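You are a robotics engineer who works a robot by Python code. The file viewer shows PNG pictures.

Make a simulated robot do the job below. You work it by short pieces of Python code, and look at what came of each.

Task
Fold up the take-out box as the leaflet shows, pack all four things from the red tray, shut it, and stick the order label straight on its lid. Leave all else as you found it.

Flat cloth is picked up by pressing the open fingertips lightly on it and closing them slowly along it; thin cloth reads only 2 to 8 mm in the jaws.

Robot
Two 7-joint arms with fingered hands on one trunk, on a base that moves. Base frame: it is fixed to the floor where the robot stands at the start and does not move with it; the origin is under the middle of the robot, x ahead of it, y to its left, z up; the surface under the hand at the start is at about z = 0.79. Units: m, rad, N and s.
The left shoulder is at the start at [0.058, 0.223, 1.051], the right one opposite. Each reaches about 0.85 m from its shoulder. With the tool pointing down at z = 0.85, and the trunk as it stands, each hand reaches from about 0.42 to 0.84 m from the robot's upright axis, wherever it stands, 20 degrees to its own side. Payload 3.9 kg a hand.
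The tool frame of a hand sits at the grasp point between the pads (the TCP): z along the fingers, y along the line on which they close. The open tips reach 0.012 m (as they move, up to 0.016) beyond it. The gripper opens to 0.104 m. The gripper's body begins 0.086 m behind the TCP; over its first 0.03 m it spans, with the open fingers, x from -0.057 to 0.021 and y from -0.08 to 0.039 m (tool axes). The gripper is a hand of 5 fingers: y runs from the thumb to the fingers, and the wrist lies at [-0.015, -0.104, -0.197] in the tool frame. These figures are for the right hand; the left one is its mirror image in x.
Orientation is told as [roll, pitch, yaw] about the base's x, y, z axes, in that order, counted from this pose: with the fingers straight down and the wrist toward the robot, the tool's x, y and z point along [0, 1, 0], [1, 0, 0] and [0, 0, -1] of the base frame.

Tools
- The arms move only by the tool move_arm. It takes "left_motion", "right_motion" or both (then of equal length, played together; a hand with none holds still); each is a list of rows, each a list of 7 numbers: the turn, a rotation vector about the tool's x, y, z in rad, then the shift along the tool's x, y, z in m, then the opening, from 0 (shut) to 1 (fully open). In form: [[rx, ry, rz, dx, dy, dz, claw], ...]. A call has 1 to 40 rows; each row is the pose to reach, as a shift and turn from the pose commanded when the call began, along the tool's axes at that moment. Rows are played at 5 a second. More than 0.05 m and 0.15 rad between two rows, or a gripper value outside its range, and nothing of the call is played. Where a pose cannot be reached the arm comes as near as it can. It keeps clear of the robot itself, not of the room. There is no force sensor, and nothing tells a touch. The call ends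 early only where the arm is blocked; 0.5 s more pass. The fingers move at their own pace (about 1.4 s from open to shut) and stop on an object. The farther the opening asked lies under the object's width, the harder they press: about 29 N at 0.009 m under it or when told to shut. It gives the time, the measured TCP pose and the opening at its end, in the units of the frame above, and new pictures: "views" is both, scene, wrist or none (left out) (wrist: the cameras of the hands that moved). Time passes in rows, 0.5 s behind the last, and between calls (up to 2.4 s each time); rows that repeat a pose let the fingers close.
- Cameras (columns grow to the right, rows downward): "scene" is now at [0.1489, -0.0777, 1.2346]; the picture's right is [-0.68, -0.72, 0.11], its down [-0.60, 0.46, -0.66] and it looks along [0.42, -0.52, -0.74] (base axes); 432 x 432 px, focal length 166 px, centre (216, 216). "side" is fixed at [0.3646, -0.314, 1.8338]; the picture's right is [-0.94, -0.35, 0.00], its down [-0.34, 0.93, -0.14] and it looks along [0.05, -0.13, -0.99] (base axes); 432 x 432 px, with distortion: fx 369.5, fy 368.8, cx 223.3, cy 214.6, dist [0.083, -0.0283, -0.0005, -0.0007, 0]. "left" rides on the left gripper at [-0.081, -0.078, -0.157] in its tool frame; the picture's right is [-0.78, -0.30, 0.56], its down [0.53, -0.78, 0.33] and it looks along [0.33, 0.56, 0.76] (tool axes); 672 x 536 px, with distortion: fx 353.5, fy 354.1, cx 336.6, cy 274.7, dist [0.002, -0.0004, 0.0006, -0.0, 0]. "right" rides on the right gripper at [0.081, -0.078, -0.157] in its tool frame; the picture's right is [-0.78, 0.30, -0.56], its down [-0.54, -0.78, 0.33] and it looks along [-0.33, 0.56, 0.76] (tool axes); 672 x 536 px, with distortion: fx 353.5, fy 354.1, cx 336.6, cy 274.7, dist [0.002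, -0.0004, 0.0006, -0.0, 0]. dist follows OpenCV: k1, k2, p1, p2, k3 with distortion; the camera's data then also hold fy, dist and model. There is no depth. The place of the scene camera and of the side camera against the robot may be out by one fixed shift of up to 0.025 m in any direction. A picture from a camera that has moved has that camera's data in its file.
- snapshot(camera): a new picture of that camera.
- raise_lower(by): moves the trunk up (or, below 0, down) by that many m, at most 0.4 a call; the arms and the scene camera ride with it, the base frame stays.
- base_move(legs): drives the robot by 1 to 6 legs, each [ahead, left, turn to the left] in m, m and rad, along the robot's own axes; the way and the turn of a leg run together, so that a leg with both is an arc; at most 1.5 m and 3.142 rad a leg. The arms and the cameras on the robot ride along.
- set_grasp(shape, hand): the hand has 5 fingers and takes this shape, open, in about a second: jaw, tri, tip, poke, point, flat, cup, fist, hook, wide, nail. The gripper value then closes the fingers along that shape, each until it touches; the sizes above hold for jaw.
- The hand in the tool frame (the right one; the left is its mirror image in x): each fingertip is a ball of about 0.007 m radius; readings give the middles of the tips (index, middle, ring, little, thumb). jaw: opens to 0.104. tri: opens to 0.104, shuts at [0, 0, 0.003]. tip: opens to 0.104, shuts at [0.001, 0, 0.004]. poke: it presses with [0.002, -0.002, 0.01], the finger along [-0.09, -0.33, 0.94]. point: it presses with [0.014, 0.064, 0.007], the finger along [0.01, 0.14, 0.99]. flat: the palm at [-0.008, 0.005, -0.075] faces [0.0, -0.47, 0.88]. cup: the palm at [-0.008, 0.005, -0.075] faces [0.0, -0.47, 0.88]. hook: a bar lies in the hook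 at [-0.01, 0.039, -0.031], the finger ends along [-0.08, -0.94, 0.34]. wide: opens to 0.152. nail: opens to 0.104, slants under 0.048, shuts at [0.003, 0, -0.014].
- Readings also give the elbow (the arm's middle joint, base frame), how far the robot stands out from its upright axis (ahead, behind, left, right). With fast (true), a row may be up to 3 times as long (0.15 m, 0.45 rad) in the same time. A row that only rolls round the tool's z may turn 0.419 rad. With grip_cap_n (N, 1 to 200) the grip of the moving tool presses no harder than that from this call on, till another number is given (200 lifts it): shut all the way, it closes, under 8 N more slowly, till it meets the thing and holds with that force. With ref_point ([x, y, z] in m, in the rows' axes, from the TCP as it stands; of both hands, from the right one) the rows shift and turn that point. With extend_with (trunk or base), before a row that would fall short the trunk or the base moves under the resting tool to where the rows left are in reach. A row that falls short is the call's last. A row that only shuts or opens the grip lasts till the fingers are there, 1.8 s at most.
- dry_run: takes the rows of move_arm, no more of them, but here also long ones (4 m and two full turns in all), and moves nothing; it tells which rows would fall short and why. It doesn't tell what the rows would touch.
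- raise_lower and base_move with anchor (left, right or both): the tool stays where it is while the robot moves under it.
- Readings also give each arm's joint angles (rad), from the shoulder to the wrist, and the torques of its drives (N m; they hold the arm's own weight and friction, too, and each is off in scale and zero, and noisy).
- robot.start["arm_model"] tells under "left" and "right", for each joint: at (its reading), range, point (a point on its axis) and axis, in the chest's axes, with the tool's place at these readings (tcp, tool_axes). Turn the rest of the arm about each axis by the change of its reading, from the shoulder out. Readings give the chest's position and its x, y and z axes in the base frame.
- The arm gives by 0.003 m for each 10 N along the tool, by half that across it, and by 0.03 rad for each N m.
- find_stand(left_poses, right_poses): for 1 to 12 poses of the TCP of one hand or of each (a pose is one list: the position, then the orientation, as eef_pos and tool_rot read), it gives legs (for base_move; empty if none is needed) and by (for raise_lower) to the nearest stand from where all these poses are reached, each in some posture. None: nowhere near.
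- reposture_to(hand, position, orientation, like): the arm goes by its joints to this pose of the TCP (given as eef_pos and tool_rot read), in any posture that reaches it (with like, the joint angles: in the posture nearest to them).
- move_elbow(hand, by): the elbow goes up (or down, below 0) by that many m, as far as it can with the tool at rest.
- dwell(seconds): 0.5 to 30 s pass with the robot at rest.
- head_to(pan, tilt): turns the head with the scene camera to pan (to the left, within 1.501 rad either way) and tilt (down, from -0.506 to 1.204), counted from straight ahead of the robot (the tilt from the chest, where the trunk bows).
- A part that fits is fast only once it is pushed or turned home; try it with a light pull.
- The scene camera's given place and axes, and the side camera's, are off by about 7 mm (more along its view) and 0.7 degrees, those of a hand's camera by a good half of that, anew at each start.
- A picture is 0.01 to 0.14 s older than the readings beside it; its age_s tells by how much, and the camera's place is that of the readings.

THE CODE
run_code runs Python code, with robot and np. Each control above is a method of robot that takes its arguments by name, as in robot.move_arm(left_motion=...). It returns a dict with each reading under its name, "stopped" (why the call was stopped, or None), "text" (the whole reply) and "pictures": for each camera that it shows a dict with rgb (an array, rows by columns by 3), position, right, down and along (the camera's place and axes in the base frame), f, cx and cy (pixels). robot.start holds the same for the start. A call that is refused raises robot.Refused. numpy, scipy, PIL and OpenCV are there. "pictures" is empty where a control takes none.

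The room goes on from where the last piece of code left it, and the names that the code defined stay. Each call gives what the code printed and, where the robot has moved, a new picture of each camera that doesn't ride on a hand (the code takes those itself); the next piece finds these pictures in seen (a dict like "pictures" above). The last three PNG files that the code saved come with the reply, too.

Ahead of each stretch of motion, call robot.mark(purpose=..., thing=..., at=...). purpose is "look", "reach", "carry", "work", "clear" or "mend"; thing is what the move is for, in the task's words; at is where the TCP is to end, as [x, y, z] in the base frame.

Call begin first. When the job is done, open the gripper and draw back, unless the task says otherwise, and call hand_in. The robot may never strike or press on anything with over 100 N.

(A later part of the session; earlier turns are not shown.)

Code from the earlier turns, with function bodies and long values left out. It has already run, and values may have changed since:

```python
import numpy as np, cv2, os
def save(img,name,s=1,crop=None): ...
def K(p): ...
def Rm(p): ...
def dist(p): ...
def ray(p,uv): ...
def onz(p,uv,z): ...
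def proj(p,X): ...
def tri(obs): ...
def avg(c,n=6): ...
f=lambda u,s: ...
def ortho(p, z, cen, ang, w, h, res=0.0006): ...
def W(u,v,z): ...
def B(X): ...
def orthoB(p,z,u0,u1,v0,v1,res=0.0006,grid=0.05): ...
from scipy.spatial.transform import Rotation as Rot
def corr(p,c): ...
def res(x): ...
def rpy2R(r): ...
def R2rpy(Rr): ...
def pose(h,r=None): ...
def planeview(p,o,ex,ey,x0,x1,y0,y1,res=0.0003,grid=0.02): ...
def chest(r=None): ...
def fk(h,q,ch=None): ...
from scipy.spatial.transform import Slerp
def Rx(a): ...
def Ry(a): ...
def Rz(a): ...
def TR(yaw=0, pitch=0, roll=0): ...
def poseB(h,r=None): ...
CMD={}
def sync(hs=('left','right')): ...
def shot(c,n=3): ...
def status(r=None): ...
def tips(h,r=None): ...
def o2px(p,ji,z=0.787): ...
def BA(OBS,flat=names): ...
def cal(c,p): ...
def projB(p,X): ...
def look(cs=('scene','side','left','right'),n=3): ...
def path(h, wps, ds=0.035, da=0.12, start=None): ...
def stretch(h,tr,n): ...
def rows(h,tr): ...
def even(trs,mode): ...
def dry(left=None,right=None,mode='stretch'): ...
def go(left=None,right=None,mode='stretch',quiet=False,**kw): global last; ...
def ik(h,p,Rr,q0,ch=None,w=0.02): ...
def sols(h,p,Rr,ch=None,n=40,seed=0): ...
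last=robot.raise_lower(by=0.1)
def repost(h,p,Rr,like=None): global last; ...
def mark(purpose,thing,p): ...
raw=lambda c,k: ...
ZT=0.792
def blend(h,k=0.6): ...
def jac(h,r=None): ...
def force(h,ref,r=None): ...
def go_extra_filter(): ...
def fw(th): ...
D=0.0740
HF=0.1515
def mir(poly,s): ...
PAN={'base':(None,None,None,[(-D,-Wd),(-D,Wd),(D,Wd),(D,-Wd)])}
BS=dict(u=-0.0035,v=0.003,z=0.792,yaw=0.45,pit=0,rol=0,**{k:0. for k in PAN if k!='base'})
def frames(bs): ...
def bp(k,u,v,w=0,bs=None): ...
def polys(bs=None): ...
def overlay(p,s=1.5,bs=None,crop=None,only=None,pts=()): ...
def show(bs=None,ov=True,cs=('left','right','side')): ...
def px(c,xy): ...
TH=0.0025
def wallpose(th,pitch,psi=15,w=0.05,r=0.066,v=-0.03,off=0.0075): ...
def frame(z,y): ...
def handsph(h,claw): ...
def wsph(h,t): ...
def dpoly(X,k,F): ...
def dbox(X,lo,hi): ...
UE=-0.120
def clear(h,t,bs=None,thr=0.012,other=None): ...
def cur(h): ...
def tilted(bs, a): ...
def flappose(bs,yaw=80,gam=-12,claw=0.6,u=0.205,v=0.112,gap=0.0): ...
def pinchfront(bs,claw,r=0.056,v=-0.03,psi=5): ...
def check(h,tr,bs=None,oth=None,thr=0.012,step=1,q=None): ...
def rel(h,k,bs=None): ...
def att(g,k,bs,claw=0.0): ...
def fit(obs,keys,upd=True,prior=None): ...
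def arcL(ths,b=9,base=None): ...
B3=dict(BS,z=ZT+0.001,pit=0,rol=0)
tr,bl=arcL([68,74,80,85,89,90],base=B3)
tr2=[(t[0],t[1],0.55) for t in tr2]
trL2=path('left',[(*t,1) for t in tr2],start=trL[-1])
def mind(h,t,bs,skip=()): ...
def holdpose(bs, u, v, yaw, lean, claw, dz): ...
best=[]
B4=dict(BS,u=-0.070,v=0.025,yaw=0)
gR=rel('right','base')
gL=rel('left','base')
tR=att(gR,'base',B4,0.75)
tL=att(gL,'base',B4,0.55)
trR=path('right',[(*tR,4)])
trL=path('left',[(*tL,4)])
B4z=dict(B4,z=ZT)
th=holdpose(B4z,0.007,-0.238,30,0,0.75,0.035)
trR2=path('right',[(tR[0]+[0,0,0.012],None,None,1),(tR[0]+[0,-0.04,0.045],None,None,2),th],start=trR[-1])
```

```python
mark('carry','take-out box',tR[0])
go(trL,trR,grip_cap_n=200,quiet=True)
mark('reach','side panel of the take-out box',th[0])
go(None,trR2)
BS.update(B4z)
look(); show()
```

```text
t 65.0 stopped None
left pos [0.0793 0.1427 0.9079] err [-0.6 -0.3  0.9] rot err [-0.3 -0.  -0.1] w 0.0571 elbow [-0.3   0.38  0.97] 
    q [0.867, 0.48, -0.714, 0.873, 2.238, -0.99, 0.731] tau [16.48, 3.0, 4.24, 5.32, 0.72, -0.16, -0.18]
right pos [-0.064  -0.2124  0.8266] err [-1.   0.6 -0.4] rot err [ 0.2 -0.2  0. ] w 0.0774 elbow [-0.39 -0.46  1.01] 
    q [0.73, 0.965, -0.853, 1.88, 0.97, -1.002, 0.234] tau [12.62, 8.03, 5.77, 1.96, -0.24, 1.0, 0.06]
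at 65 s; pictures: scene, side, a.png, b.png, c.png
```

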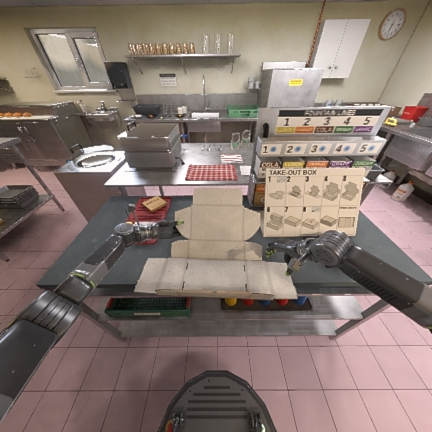

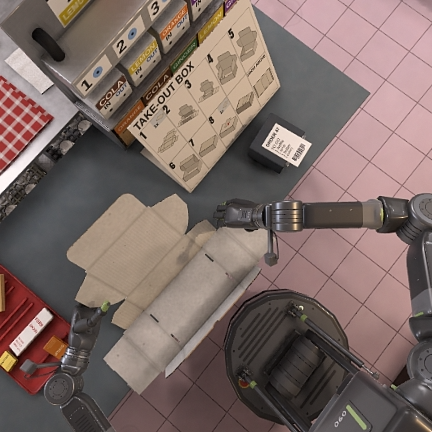

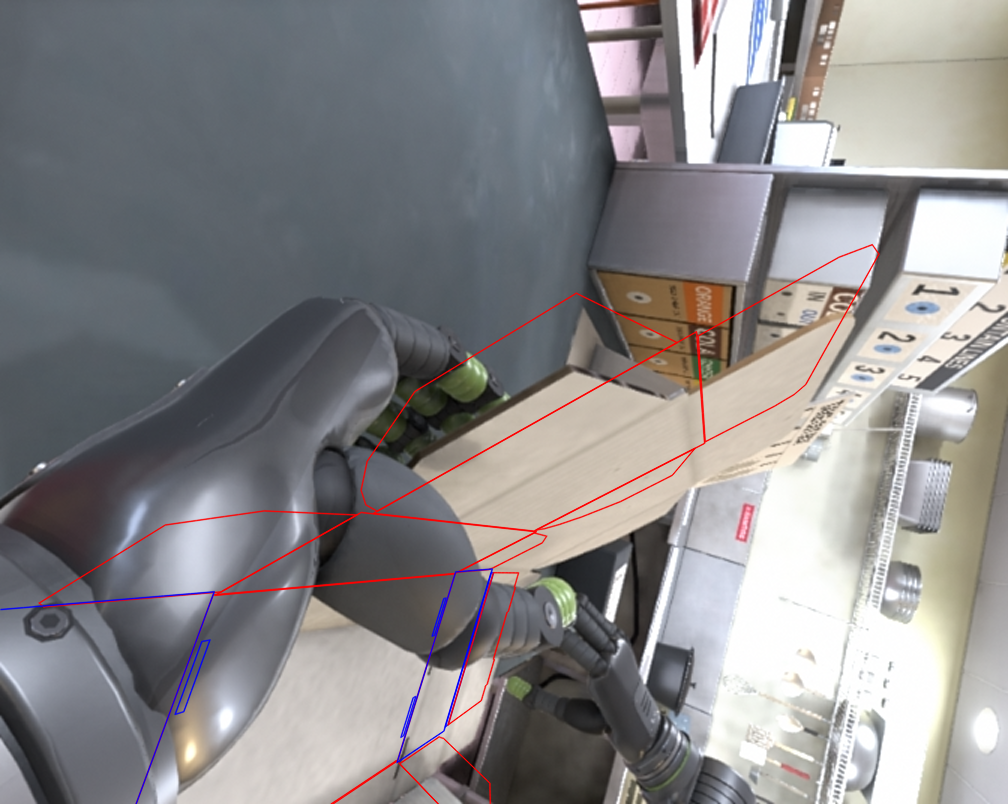

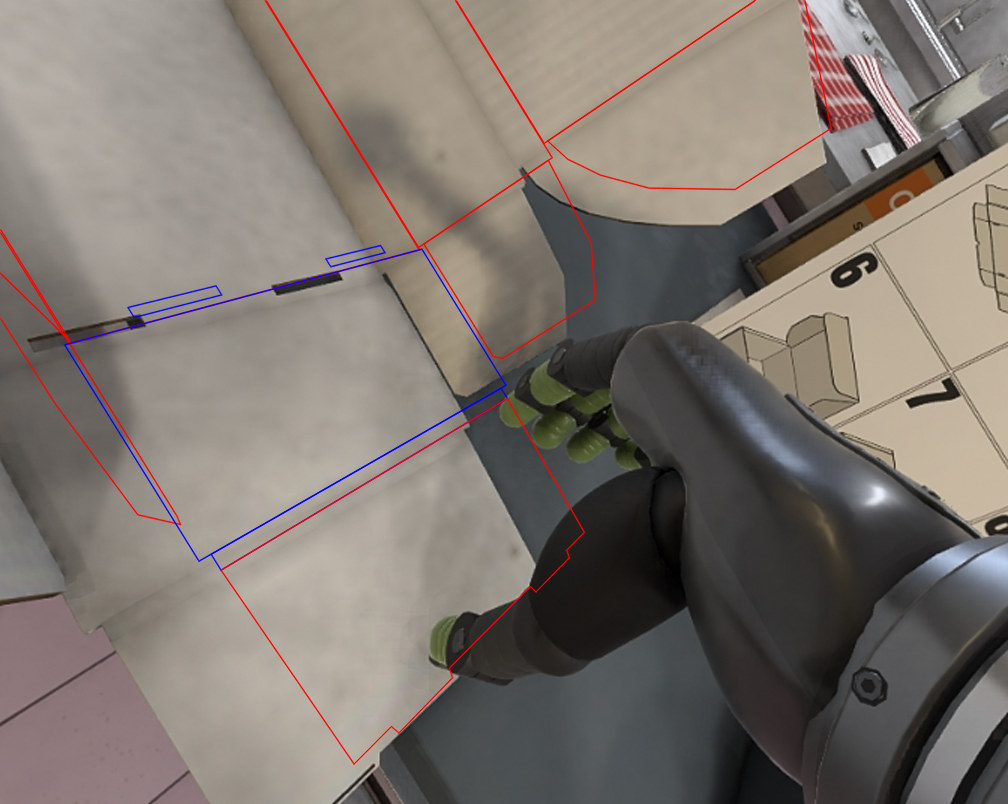

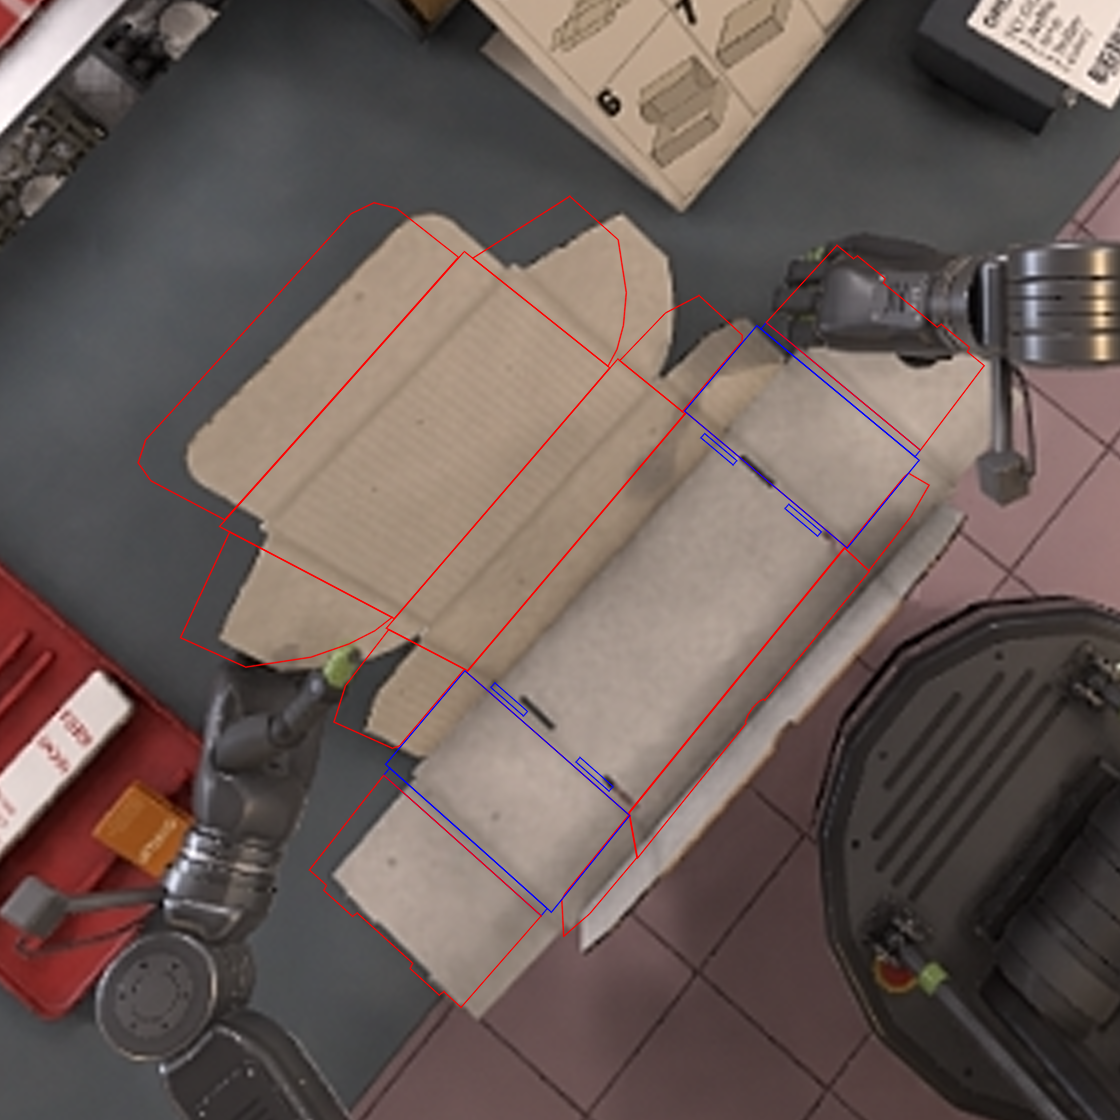

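```python
BS.update(u=-0.096,v=0.0204,yaw=-2.8,z=ZT)
fit([('right','base',0.039,-0.1115,(307,283)),('right','soR',-0.0753,-0.1965,(88,633)),('right','soR',0.0753,-0.1965,(470,426)),('right','flR',0.2157,-0.1755,(721,225)),
('side','flR',0.265,-0.1755,(624,213)),('side','flL',0.265,0.1755,(220,638)),('side','inL',0.0684,0.2785,(331,873)),('side','base',0.039,0.1115,(538,713)),('side','base',0.039,-0.1115,(757,470)),('side','inL',-0.0684,0.2785,(478,1018)),('side','feL',-0.1343,0.1843,(584,952)),('side','front',-HF,-0.0095,(794,722)),
('left','flL',0.265,0.1755,(575,370)),('left','lid',0.2955,0.1074,(690,394))],['u','v','yaw','front','back','lid'])
best=[]
for claw in (0.5,0.6,0.7):
 for yaw in (30,40,50):
    for u in (0.022,0.028,0.034):
      for v in (-0.232,-0.238,-0.244):
        t=holdpose(BS,u,v,yaw,0,claw,0.012)
        d=min(mind('right',t,dict(BS,back=th,lid=9),('soR','spR','inR','base')) for th in (70,90,110,125,132))
        y=0.052*claw+0.007
        Tw=t[0]+np.array([[0.006,y,0],[-0.011,y,0],[0,-y,0]])@t[1].T; Rp,tp=frames(BS)['base']; T=(Tw-tp)@Rp
        if T[:,1].min()>-0.271 and T[:,0].max()<0.063 and Tw[:,0].min()>UE+0.005 and d>0.002: best.append((float(round(d,3)),claw,yaw,u,v,np.round(T[:,:2],3).tolist()))
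for b in sorted(best,reverse=True): print(b)
```

```text
{'u': -0.0928, 'v': 0.0198, 'yaw': -2.5, 'front': 74.5, 'back': 44.4, 'lid': 4.8} res [ 2.3 -0.1 -1.4 -0.4  0.8 -0.4  1.5 -0.8 -0.6 -0.7 -0.9 -0.7 -0.4 -0.9
 -0.7 -1.3 -0.6 -0.9 -0.8 -0.9 -0.2 -0.4  0.1  0.4 -1.2  0.3 -1.8  1.3]
(0.024, 0.5, 30, 0.028, -0.244, [[0.054, -0.222], [0.062, -0.237], [-0.001, -0.261]])
(0.024, 0.5, 30, 0.022, -0.244, [[0.048, -0.222], [0.056, -0.237], [-0.007, -0.261]])
(0.018, 0.5, 40, 0.028, -0.244, [[0.049, -0.218], [0.06, -0.231], [0.003, -0.265]])
(0.018, 0.5, 40, 0.022, -0.244, [[0.043, -0.218], [0.054, -0.231], [-0.003, -0.265]])
(0.018, 0.5, 30, 0.028, -0.238, [[0.054, -0.216], [0.062, -0.231], [-0.001, -0.254]])
(0.018, 0.5, 30, 0.022, -0.238, [[0.048, -0.216], [0.056, -0.231], [-0.007, -0.255]])
(0.016, 0.6, 40, 0.022, -0.244, [[0.047, -0.215], [0.058, -0.228], [-0.007, -0.269]])
(0.014, 0.5, 50, 0.028, -0.244, [[0.045, -0.215], [0.058, -0.226], [0.007, -0.269]])
(0.013, 0.5, 50, 0.022, -0.244, [[0.039, -0.215], [0.052, -0.226], [0.001, -0.269]])
(0.013, 0.5, 40, 0.022, -0.238, [[0.043, -0.212], [0.054, -0.225], [-0.003, -0.259]])
(0.012, 0.5, 40, 0.028, -0.238, [[0.049, -0.212], [0.06, -0.225], [0.003, -0.259]])
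(0.012, 0.5, 30, 0.028, -0.232, [[0.054, -0.21], [0.062, -0.225], [-0.001, -0.249]])
(0.012, 0.5, 30, 0.022, -0.232, [[0.048, -0.21], [0.056, -0.225], [-0.007, -0.249]])
(0.01, 0.6, 40, 0.022, -0.238, [[0.047, -0.209], [0.058, -0.222], [-0.007, -0.263]])
(0.01, 0.6, 30, 0.022, -0.232, [[0.052, -0.208], [0.061, -0.222], [-0.011, -0.251]])
(0.008, 0.5, 50, 0.028, -0.238, [[0.045, -0.209], [0.058, -0.22], [0.007, -0.263]])
(0.007, 0.5, 50, 0.022, -0.238, [[0.039, -0.209], [0.052, -0.22], [0.001, -0.263]])
(0.007, 0.5, 40, 0.022, -0.232, [[0.043, -0.206], [0.054, -0.219], [-0.003, -0.253]])
(0.006, 0.6, 50, 0.028, -0.238, [[0.048, -0.205], [0.061, -0.216], [0.003, -0.267]])
(0.006, 0.6, 50, 0.022, -0.238, [[0.042, -0.205], [0.055, -0.216], [-0.003, -0.267]])
(0.006, 0.5, 40, 0.028, -0.232, [[0.049, -0.206], [0.06, -0.219], [0.003, -0.253]])
(0.005, 0.6, 40, 0.022, -0.232, [[0.047, -0.203], [0.058, -0.216], [-0.007, -0.257]])
(0.002, 0.5, 50, 0.028, -0.232, [[0.045, -0.203], [0.058, -0.214], [0.007, -0.257]])
at 65 s; pictures: none, as the robot has not moved
```

```python
ref=last
th=holdpose(BS,0.024,-0.238,40,0,0.6,0.005)
trR=path('right',[(th[0]+[0,0,0.02],th[1],0.6,2),(*th,4)])
B3=dict(BS,z=ZT+0.001)
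t0=arcL([44],b=3,base=B3)[0][0]
trL=path('left',[(*t0,6)])
mark('reach','side panel of the take-out box',th[0])
go(trL,trR); print(force('right',ref),np.round(tips('right'),4))
tr,bl=arcL([50],b=4,base=B3); tr_,bl_=arcL(np.arange(57,113,6.8),b=8,base=B3)
trL=path('left',[(*t,1) for t in tr+tr_]); print(len(trL))
mark('work','back wall of the take-out box',trL[-1][0])
go(trL); print(force('right',ref))
BS.update(bl_[-1])
look(); show()
```

```text
t 66.5 stopped None
left pos [0.0612 0.1298 0.9053] err [-2.  -1.2 -0.2] rot err [-0.3 -0.   0. ] w 0.0571 elbow [-0.3   0.38  0.96] 
    q [0.843, 0.482, -0.714, 0.916, 2.231, -1.005, 0.717] tau [16.83, 2.15, 4.26, 5.15, 0.72, -0.22, -0.22]
right pos [-0.0779 -0.2193  0.8033] err [ 1.4 -0.2  6.3] rot err [ 0.2 -0.3 -0.2] w 0.0628 elbow [-0.4  -0.47  1.01] 
    q [0.686, 0.998, -0.871, 1.847, 1.075, -0.909, 0.038] tau [6.56, 7.92, 1.8, 0.46, -0.11, -0.28, -0.11]
[ -1.7   0.1 -10.2] [[-0.0511 -0.1915  0.7993]
 [-0.041  -0.2051  0.7998]
 [-0.0309 -0.2171  0.8039]
 [-0.0199 -0.2293  0.8155]
 [-0.1099 -0.2434  0.8001]]
11
t 69.1 stopped None
left pos [-0.0894  0.1367  0.9126] err [-2.3  0.2  2. ] rot err [-0.2 -0.2  0. ] w 0.0467 elbow [-0.41  0.43  0.91] 
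    q [0.41, 0.623, -0.372, 1.531, 2.155, -1.009, -0.41] tau [10.59, 5.19, 4.1, 5.23, 0.54, -0.34, -0.23]
right pos [-0.0785 -0.218   0.8049] err [0.8 1.  7.9] rot err [ 0.4 -0.3  0. ] w 0.0603 elbow [-0.4  -0.47  1.01] 
    q [0.688, 0.997, -0.873, 1.847, 1.079, -0.908, 0.033] tau [6.78, 8.54, 2.17, 0.36, -0.35, -0.42, 0.03]
[-2.  -1.1 -9.2]
at 69 s; pictures: scene, side, a.png, b.png, c.png
```

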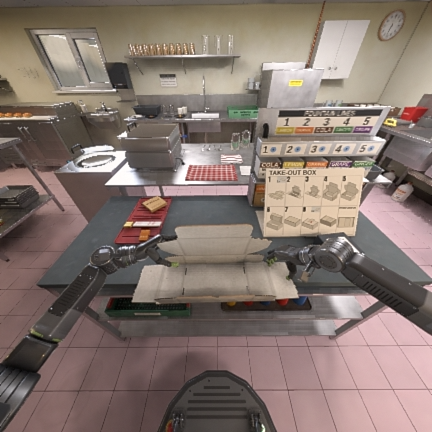

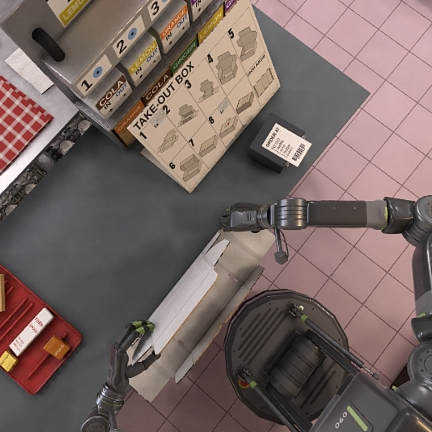

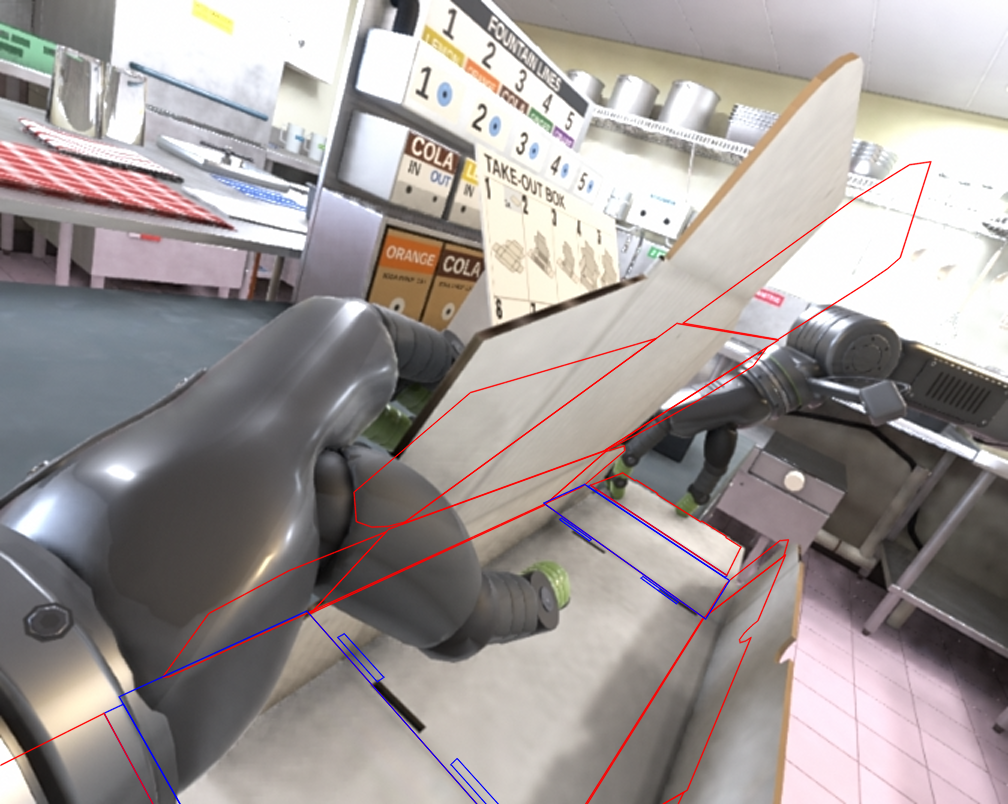

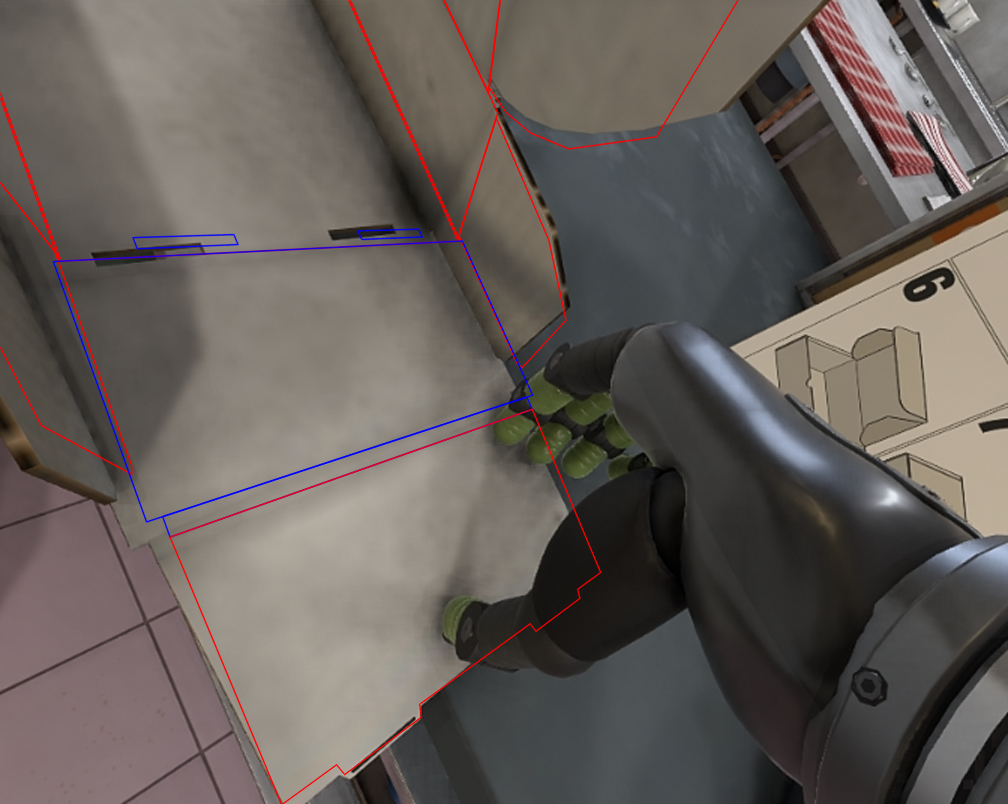

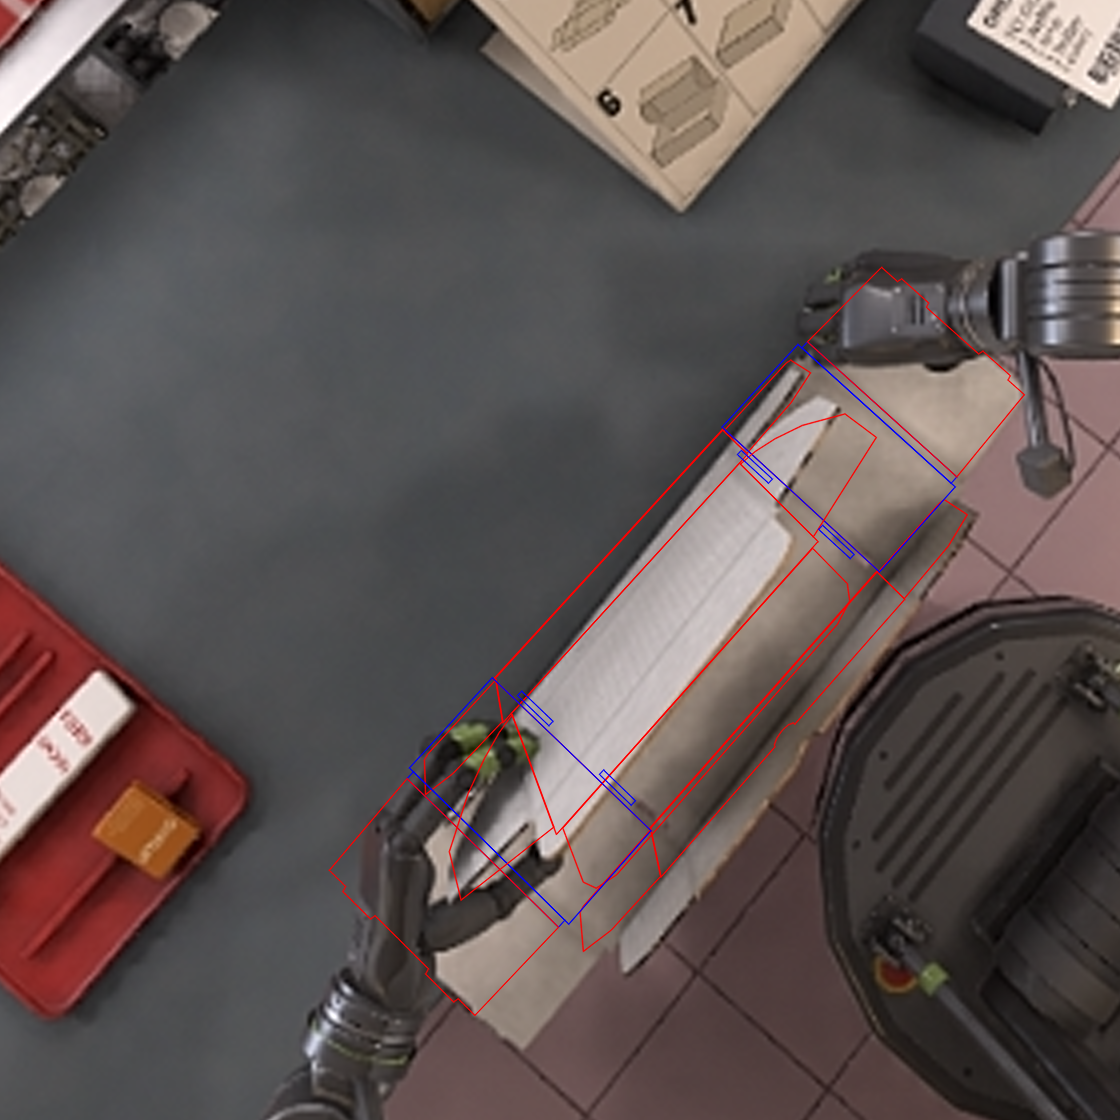

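```python
fit([('right','base',0.039,-0.1115,(362,232)),('right','base',-0.039,-0.1115,(148,254)),('right','soR',-0.0753,-0.1965,(133,549)),('right','flR',0.2157,-0.1755,(723,110)),('right','beR',0.1343,-0.1843,(566,311)),
('side','flR',0.265,-0.1755,(837,406)),('side','inL',-0.0684,0.2785,(524,1049)),('side','feL',-0.1343,0.1843,(627,974)),('side','inR',-0.0684,-0.2785,(1022,393)),
('left','flL',0.265,0.1755,(483,341)),('left','lid',0.2955,0.1074,(671,262)),('left','base',0.039,0.1115,(399,706)),('left','front',-HF,0.0095,(787,663))],['u','v','z','yaw','pit','rol','front','back','lid','flL'])
print(clear('left',cur('left')),'\n',clear('right',cur('right')))
show()
```

```text
{'u': -0.113, 'v': 0.0199, 'z': 0.7907, 'yaw': 1.9, 'pit': -0.8, 'rol': 0.1, 'front': 76.9, 'back': 102.0, 'lid': 4.5, 'flL': -1.4} res [ 0.2 -0.   1.7  2.1 -1.   1.9 -1.9 -1.   0.5 -3.   1.3  0.4  0.8  0.3
  0.6  0.5  1.1 -1.3  1.6 -1.5 -2.4  1.3 -2.1 -0.   1.2 -1.5]
lid:indT 2,midT 5,ringT 10; flL:indT 5,midT 6,ringT 10,th1 10 
 soR:indT 9; spR:indT 4,ind2 9; inR:indT -5,midT -5,thT -3,ringT -1; table:indT -3,midT -3,thT -2,ringT 0
at 69 s; pictures: a.png, b.png, c.png
```

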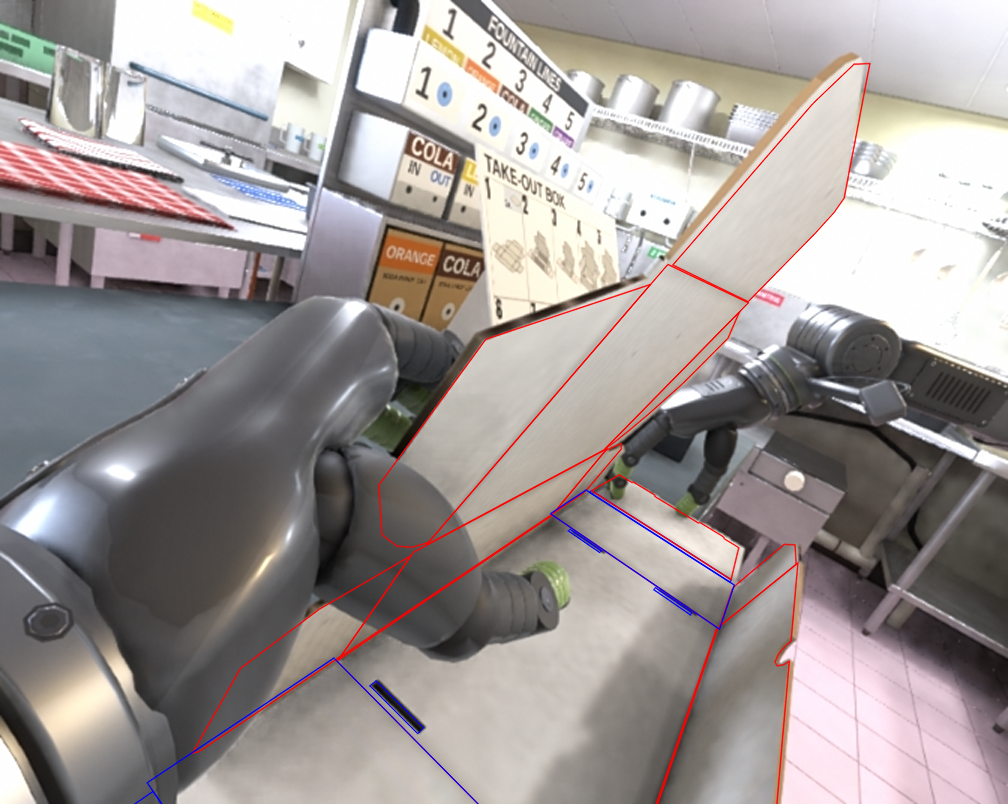

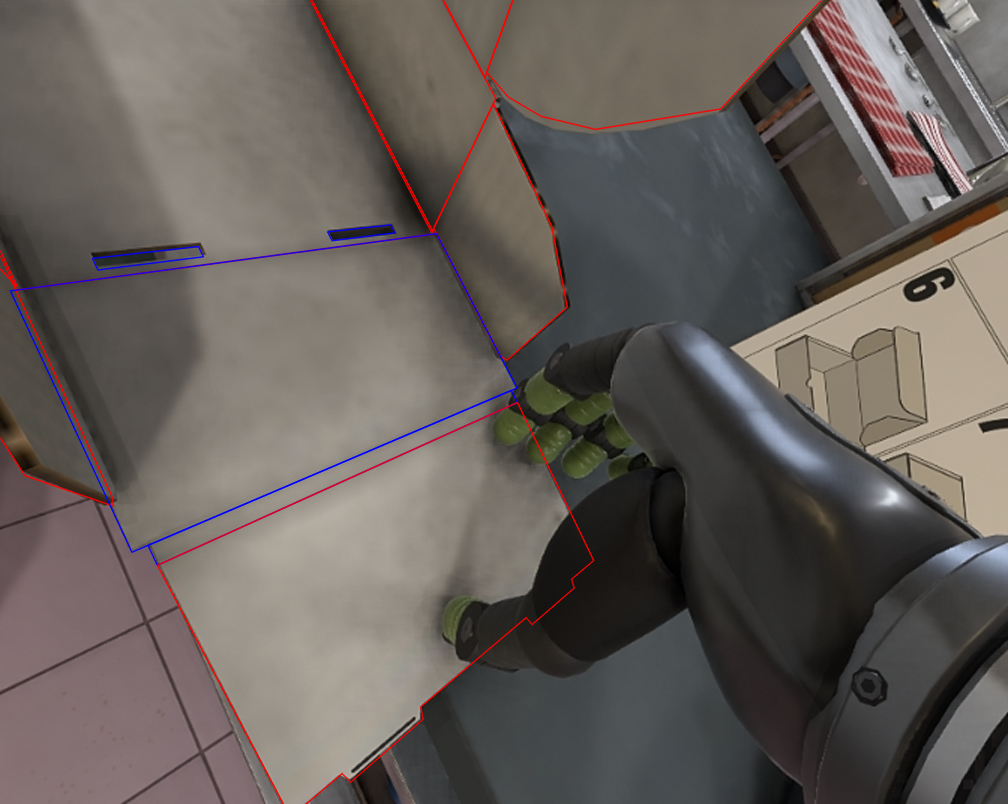

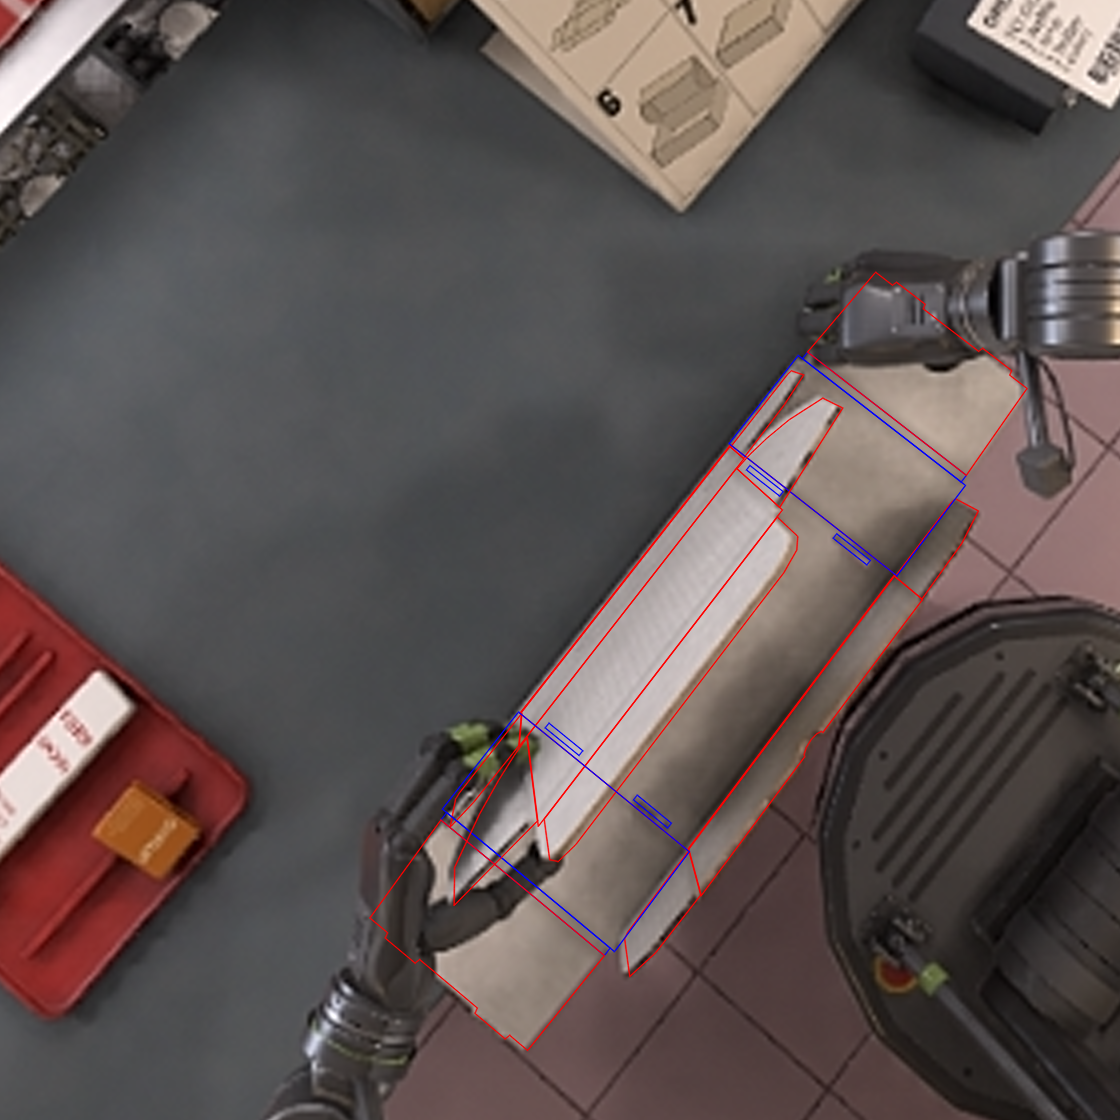

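```python
B3=dict(BS,z=ZT+0.0005,pit=0,rol=0,flL=0)
wp=[];bl=[]
for th_,b,u_,c in [(101,5,0.215,0.42),(103,9,0.232,0.38),(107,12,0.243,0.33),(112,14,0.243,0.29),(117,15,0.241,0.26),(122,15,0.239,0.24),(127,15,0.237,0.22),(131,15,0.235,0.2)]:
    bs=dict(B3,back=th_,lid=b); L_=th_+b; bl.append(bs)
    wp.append(flappose(bs,yaw=np.interp(L_,[107,146],[101,110]),gam=np.interp(L_,[107,146],[-20,-12]),claw=c,v=0.104,u=u_))
check('left',wp,bl,oth=cur('right'),thr=0.012)
print(clear('right',cur('right'),bl[-1]))
trL=path('left',[(*t,1) for t in wp]); r=dry(trL)
```

```text
0 [-0.095  0.136  0.937]  lid:indT 0,midT 0,ringT 2,ind2 12; flL:midT 1,ringT 1,indT 2,litT 8
  1 [-0.109  0.134  0.949]  lid:indT 0,midT 0,ringT 2; flL:midT 1,ringT 1,indT 3,litT 8
  2 [-0.127  0.132  0.952]  lid:indT 0,midT 0,ringT 2; flL:midT 1,ringT 1,indT 3,litT 7
  3 [-0.142  0.13   0.942]  lid:indT 0,midT 0,ringT 2,ind2 12; flL:midT 1,ringT 1,indT 3,litT 7
  4 [-0.153  0.128  0.931]  lid:indT 0,midT 0,ringT 2,ind2 12; flL:midT 1,ringT 1,indT 4,litT 6
  5 [-0.163  0.127  0.92 ]  lid:indT 0,midT 0,ringT 2,ind2 12; flL:midT 1,ringT 1,indT 4,litT 6
  6 [-0.172  0.126  0.908]  lid:indT 0,midT 0,ringT 2,ind2 11; flL:midT 1,ringT 1,indT 4,litT 6
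  7 [-0.177  0.125  0.899]  lid:indT 0,midT 0,ringT 3,ind2 11; flL:midT 1,ringT 1,indT 4,litT 6
  q end [-0.15  0.44 -0.05  1.95  2.12 -0.8  -1.01]
soR:indT 9,ind2 11; spR:indT 3,ind2 8; inR:indT -6,midT -6,thT -5,ringT -2; table:indT -3,midT -3,thT -2,ringT 0
9 rows: every row is in reach
left fingertips at the last pose, as now bent (base frame): [[0.378, -0.087, 0.925], [0.391, -0.085, 0.915], [0.406, -0.081, 0.907], [0.421, -0.069, 0.907], [0.351, -0.063, 0.875]]
at 69 s; pictures: scene, side
```

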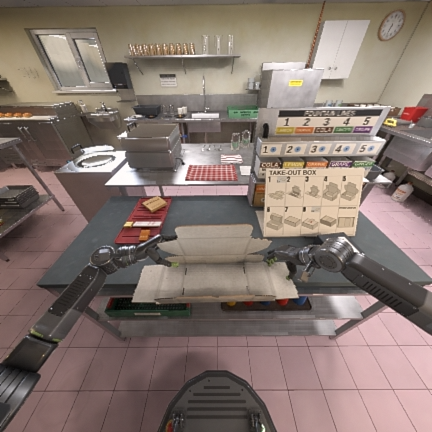

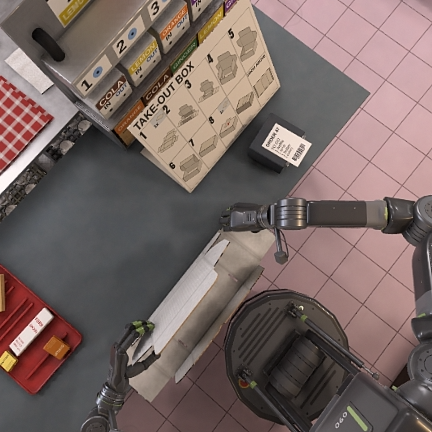

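```python
trR=path('right',[(CMD['right'][0]+[0,0,-0.004],None,None,1)])
trL=path('left',[(None,None,None,1)]+[(*t,1) for t in wp])
mark('work','back wall of the take-out box',trL[-1][0])
go(trL,trR,mode='pad'); print(force('right',ref))
BS.update(bl[-1])
look(); show()
```

```text
t 71.5 stopped None
left pos [-0.1793  0.1252  0.9012] err [-2.2  0.   2.6] rot err [-0.4 -0.2  0.3] w 0.0199 elbow [-0.57  0.38  0.86] 
    q [-0.166, 0.442, -0.049, 1.955, 2.14, -0.799, -1.026] tau [4.07, 3.88, 1.9, 6.31, 0.39, -0.36, -0.18]
right pos [-0.0783 -0.2167  0.8036] err [ 1.   2.4 10.6] rot err [ 0.1 -0.5  0.2] w 0.06 elbow [-0.4  -0.47  1.01] 
    q [0.691, 0.991, -0.873, 1.841, 1.077, -0.909, 0.028] tau [4.05, 7.79, 0.03, -0.4, -0.18, -1.2, -0.09]
[ -3.4  -0.9 -14.4]
at 71 s; pictures: scene, side, a.png, b.png, c.png
```

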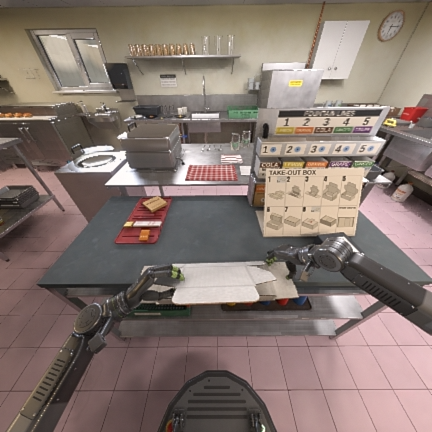

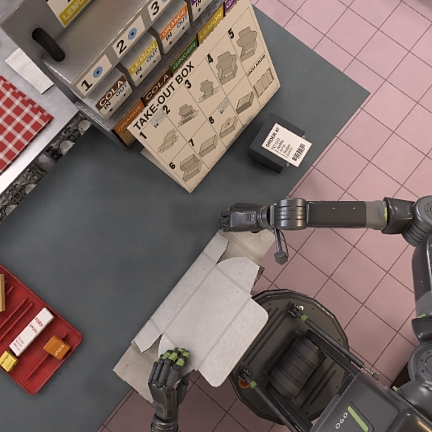

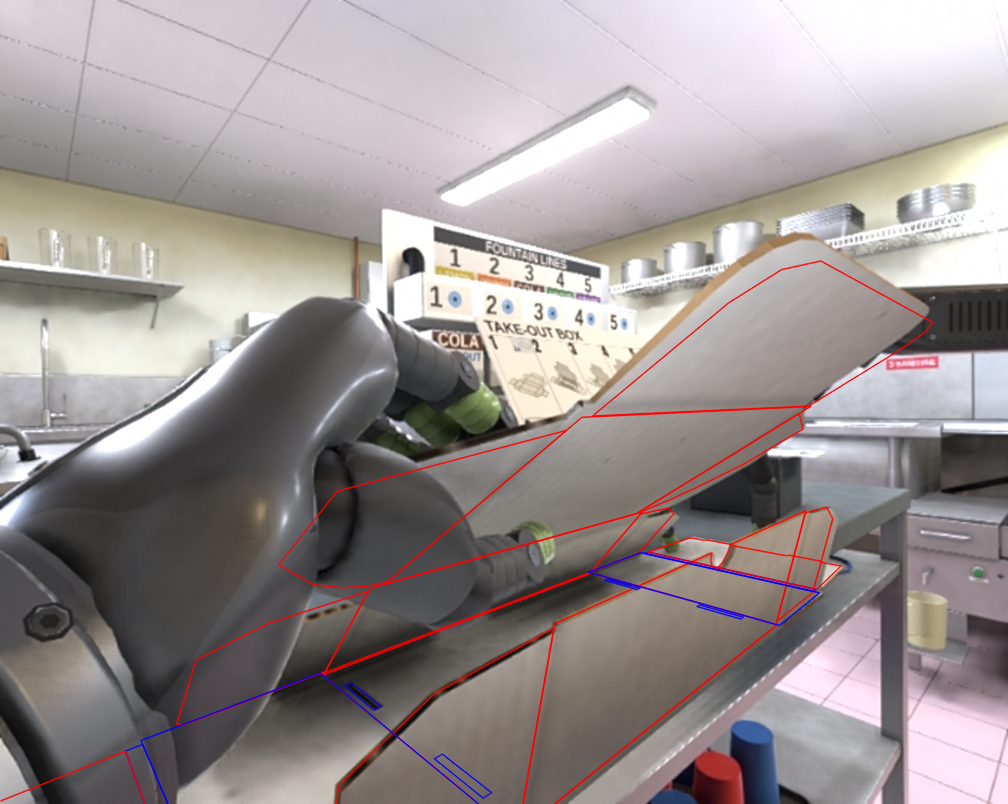

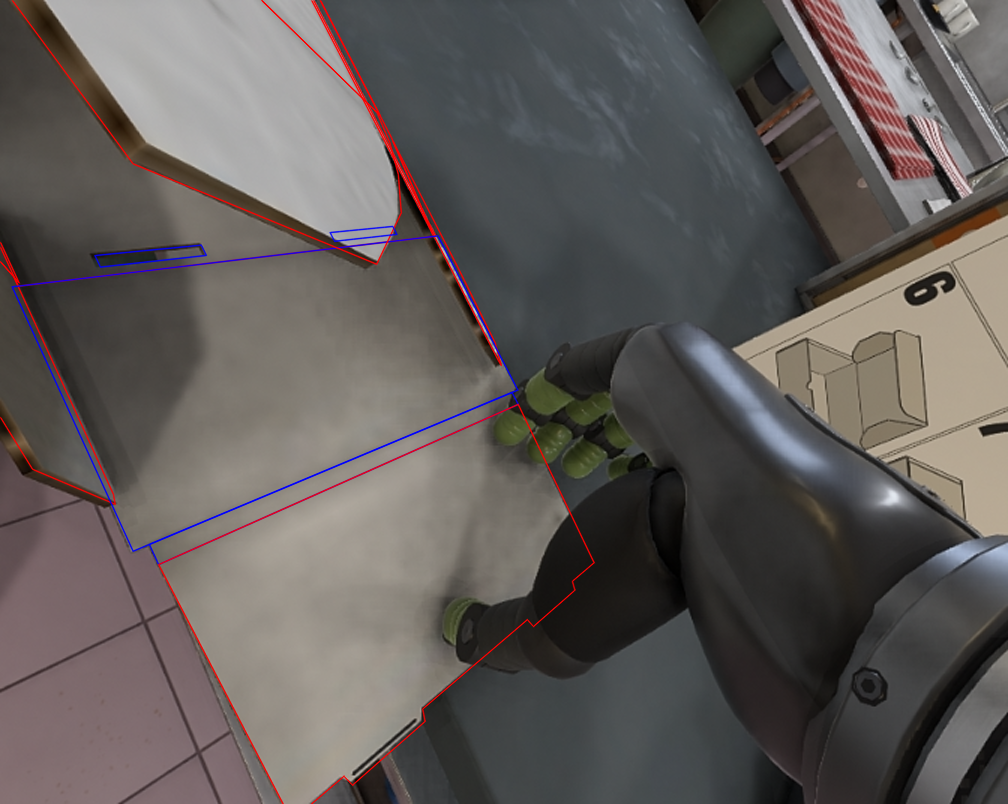

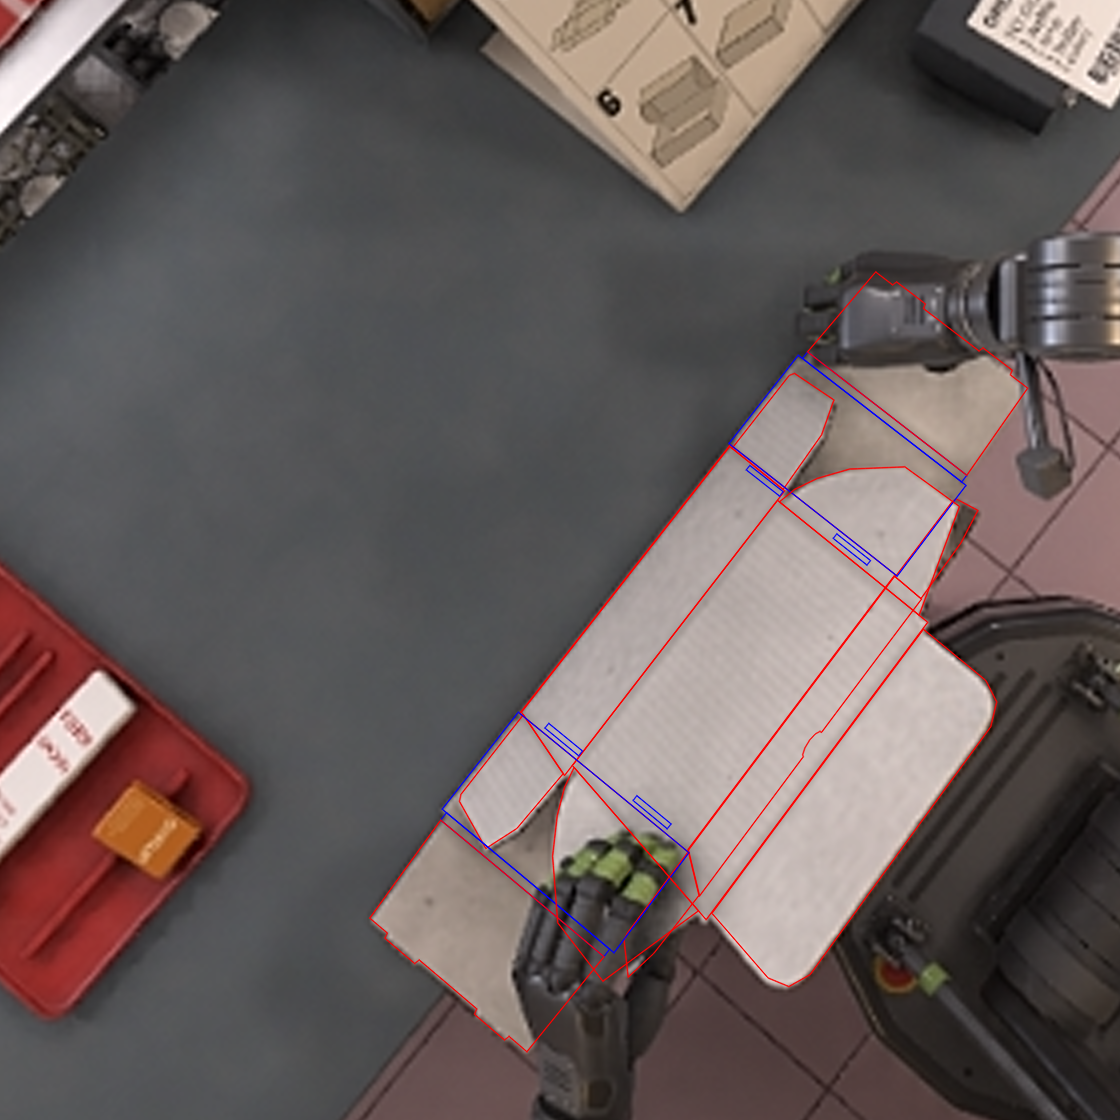

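```python
def earpose(h,bs,key,phi,dig='ind',r=0.054,hh=0.046,claw=0.4,tilt=35,yaw=0,gap=0.0):
    s=1 if h=='left' else -1; F=frames(dict(bs,**{key:phi})); Rp,tp=F[key]; sg=1 if key[0]=='b' else -1
    X=tp+Rp@np.array([sg*(D+hh),s*(0.1145+r),-TH-0.0075-gap])
    t=np.radians(tilt); Rr=F['base'][0]@Rz(s*yaw)@frame([0,-s*np.cos(t),-np.sin(t)],[1,0,0])
    y=0.052*claw+0.007
    tip={'ind':[-s*0.006,y,0.0035],'mid':[s*0.011,y,0.004],'th':[0,-y-0.001,0.003]}[dig]
    return (X-Rr@np.array(tip),Rr,claw)
wp=[];bl=[]
for th_,b,u_,c,g in [(122,12,0.236,0.24,0),(112,8,0.236,0.3,0),(102,5,0.232,0.36,0),(92,2,0.225,0.42,0.001),(86,0,0.215,0.45,0.012)]:
    bs=dict(B3,back=th_,lid=b); L_=th_+b; bl.append(bs)
    wp.append(flappose(bs,yaw=np.interp(L_,[86,107,146],[100,101,110]),gam=np.interp(L_,[86,107,146],[-8,-18,-12]),claw=c,v=0.106,u=u_,gap=g))
B5=dict(B3,back=86,lid=0)
te=earpose('left',B5,'beL',0,gap=0.012,claw=0.45)
tout=(wp[-1][0]+[-0.003,0.085,-0.02],Slerp([0,1],Rot.from_matrix([wp[-1][1],te[1]]))(0.5).as_matrix(),0.45)
tpre=(te[0]+[0,0.04,0.012],te[1],0.45)
trA=path('left',[(*t,1) for t in wp]); trB=path('left',[tout,tpre],start=trA[-1])
check('left',trB+[te],B5,thr=0.01)
ears=[earpose('left',B5,'beL',p_,claw=0.45) for p_ in range(0,130,14)]
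check('left',ears,[dict(B5,beL=p_) for p_ in range(0,130,14)],thr=0.01)
r=dry(trA+trB)
```

```text
6 [-0.05   0.197  0.833]  table:litT 10
  q end [ 0.31  0.76 -0.41  1.7   1.4  -0.68  0.48]
  0 [-0.062  0.196  0.834]  beL:indT 0,midT 1,ringT 4,ind2 8
  1 [-0.076  0.197  0.835]  beL:indT 1,midT 4,ringT 8,ind2 10; inL:litT 9
  2 [-0.089  0.194  0.836]  beL:indT 0,midT 6; inL:litT 9
  3 [-0.101  0.188  0.837]  beL:indT 0,midT 7
  4 [-0.111  0.179  0.838]  beL:indT 1,midT 9
  5 [-0.118  0.168  0.838]  beL:indT 0,midT 10
  6 [-0.123  0.156  0.839]  beL:indT 0,midT 10
  7 [-0.125  0.142  0.839]  beL:indT 0,ind2 9,midT 10
  8 [-0.123  0.129  0.839]  beL:indT 0,ind2 6,midT 9
  9 [-0.118  0.117  0.838]  beL:indT 1,ind2 3,midT 7
  q end [ 0.05  0.36 -0.14  2.01  0.94 -0.97  0.59]
15 rows: every row is in reach
left fingertips at the last pose, as now bent (base frame): [[0.539, -0.021, 0.849], [0.542, -0.012, 0.835], [0.545, 0.0, 0.823], [0.553, 0.018, 0.818], [0.507, -0.006, 0.844]]
at 71 s; pictures: scene, side
```

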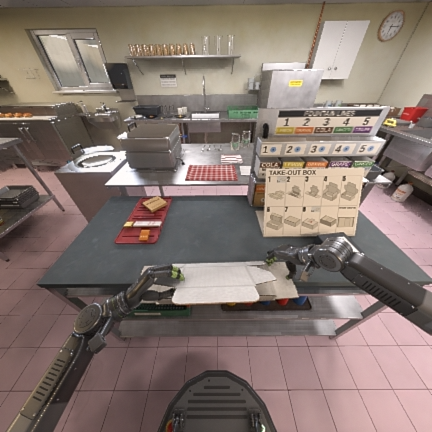

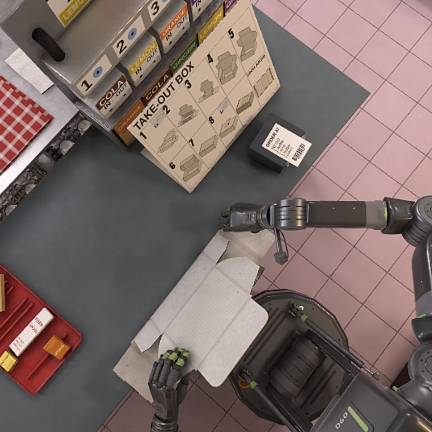

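```python
mark('reach','back left ear of the take-out box',trB[-1][0])
trR=path('right',[(None,None,None,5),(CMD['right'][0]+[0,0,0.001],None,None,1)])
go(trA+trB,trR,mode='pad')
BS.update(B5)
look(); show()
```

```text
t 74.9 stopped None
left pos [-0.0518  0.2366  0.8475] err [-1.4 -0.3  2. ] rot err [-0.3 -0.3  0.2] w 0.0465 elbow [-0.44  0.51  0.99] 
    q [0.426, 1.004, -0.641, 1.686, 1.756, -0.492, 0.332] tau [10.31, 8.93, 6.17, 4.75, 0.06, 0.59, -0.15]
right pos [-0.0781 -0.2165  0.8036] err [1.2 2.6 9.6] rot err [ 0.1 -0.5  0.2] w 0.0602 elbow [-0.4  -0.47  1.01] 
    q [0.688, 0.995, -0.873, 1.843, 1.077, -0.906, 0.028] tau [4.43, 8.11, 0.54, 0.07, -0.12, -0.95, -0.02]
at 75 s; pictures: scene, side, a.png, b.png, c.png
```

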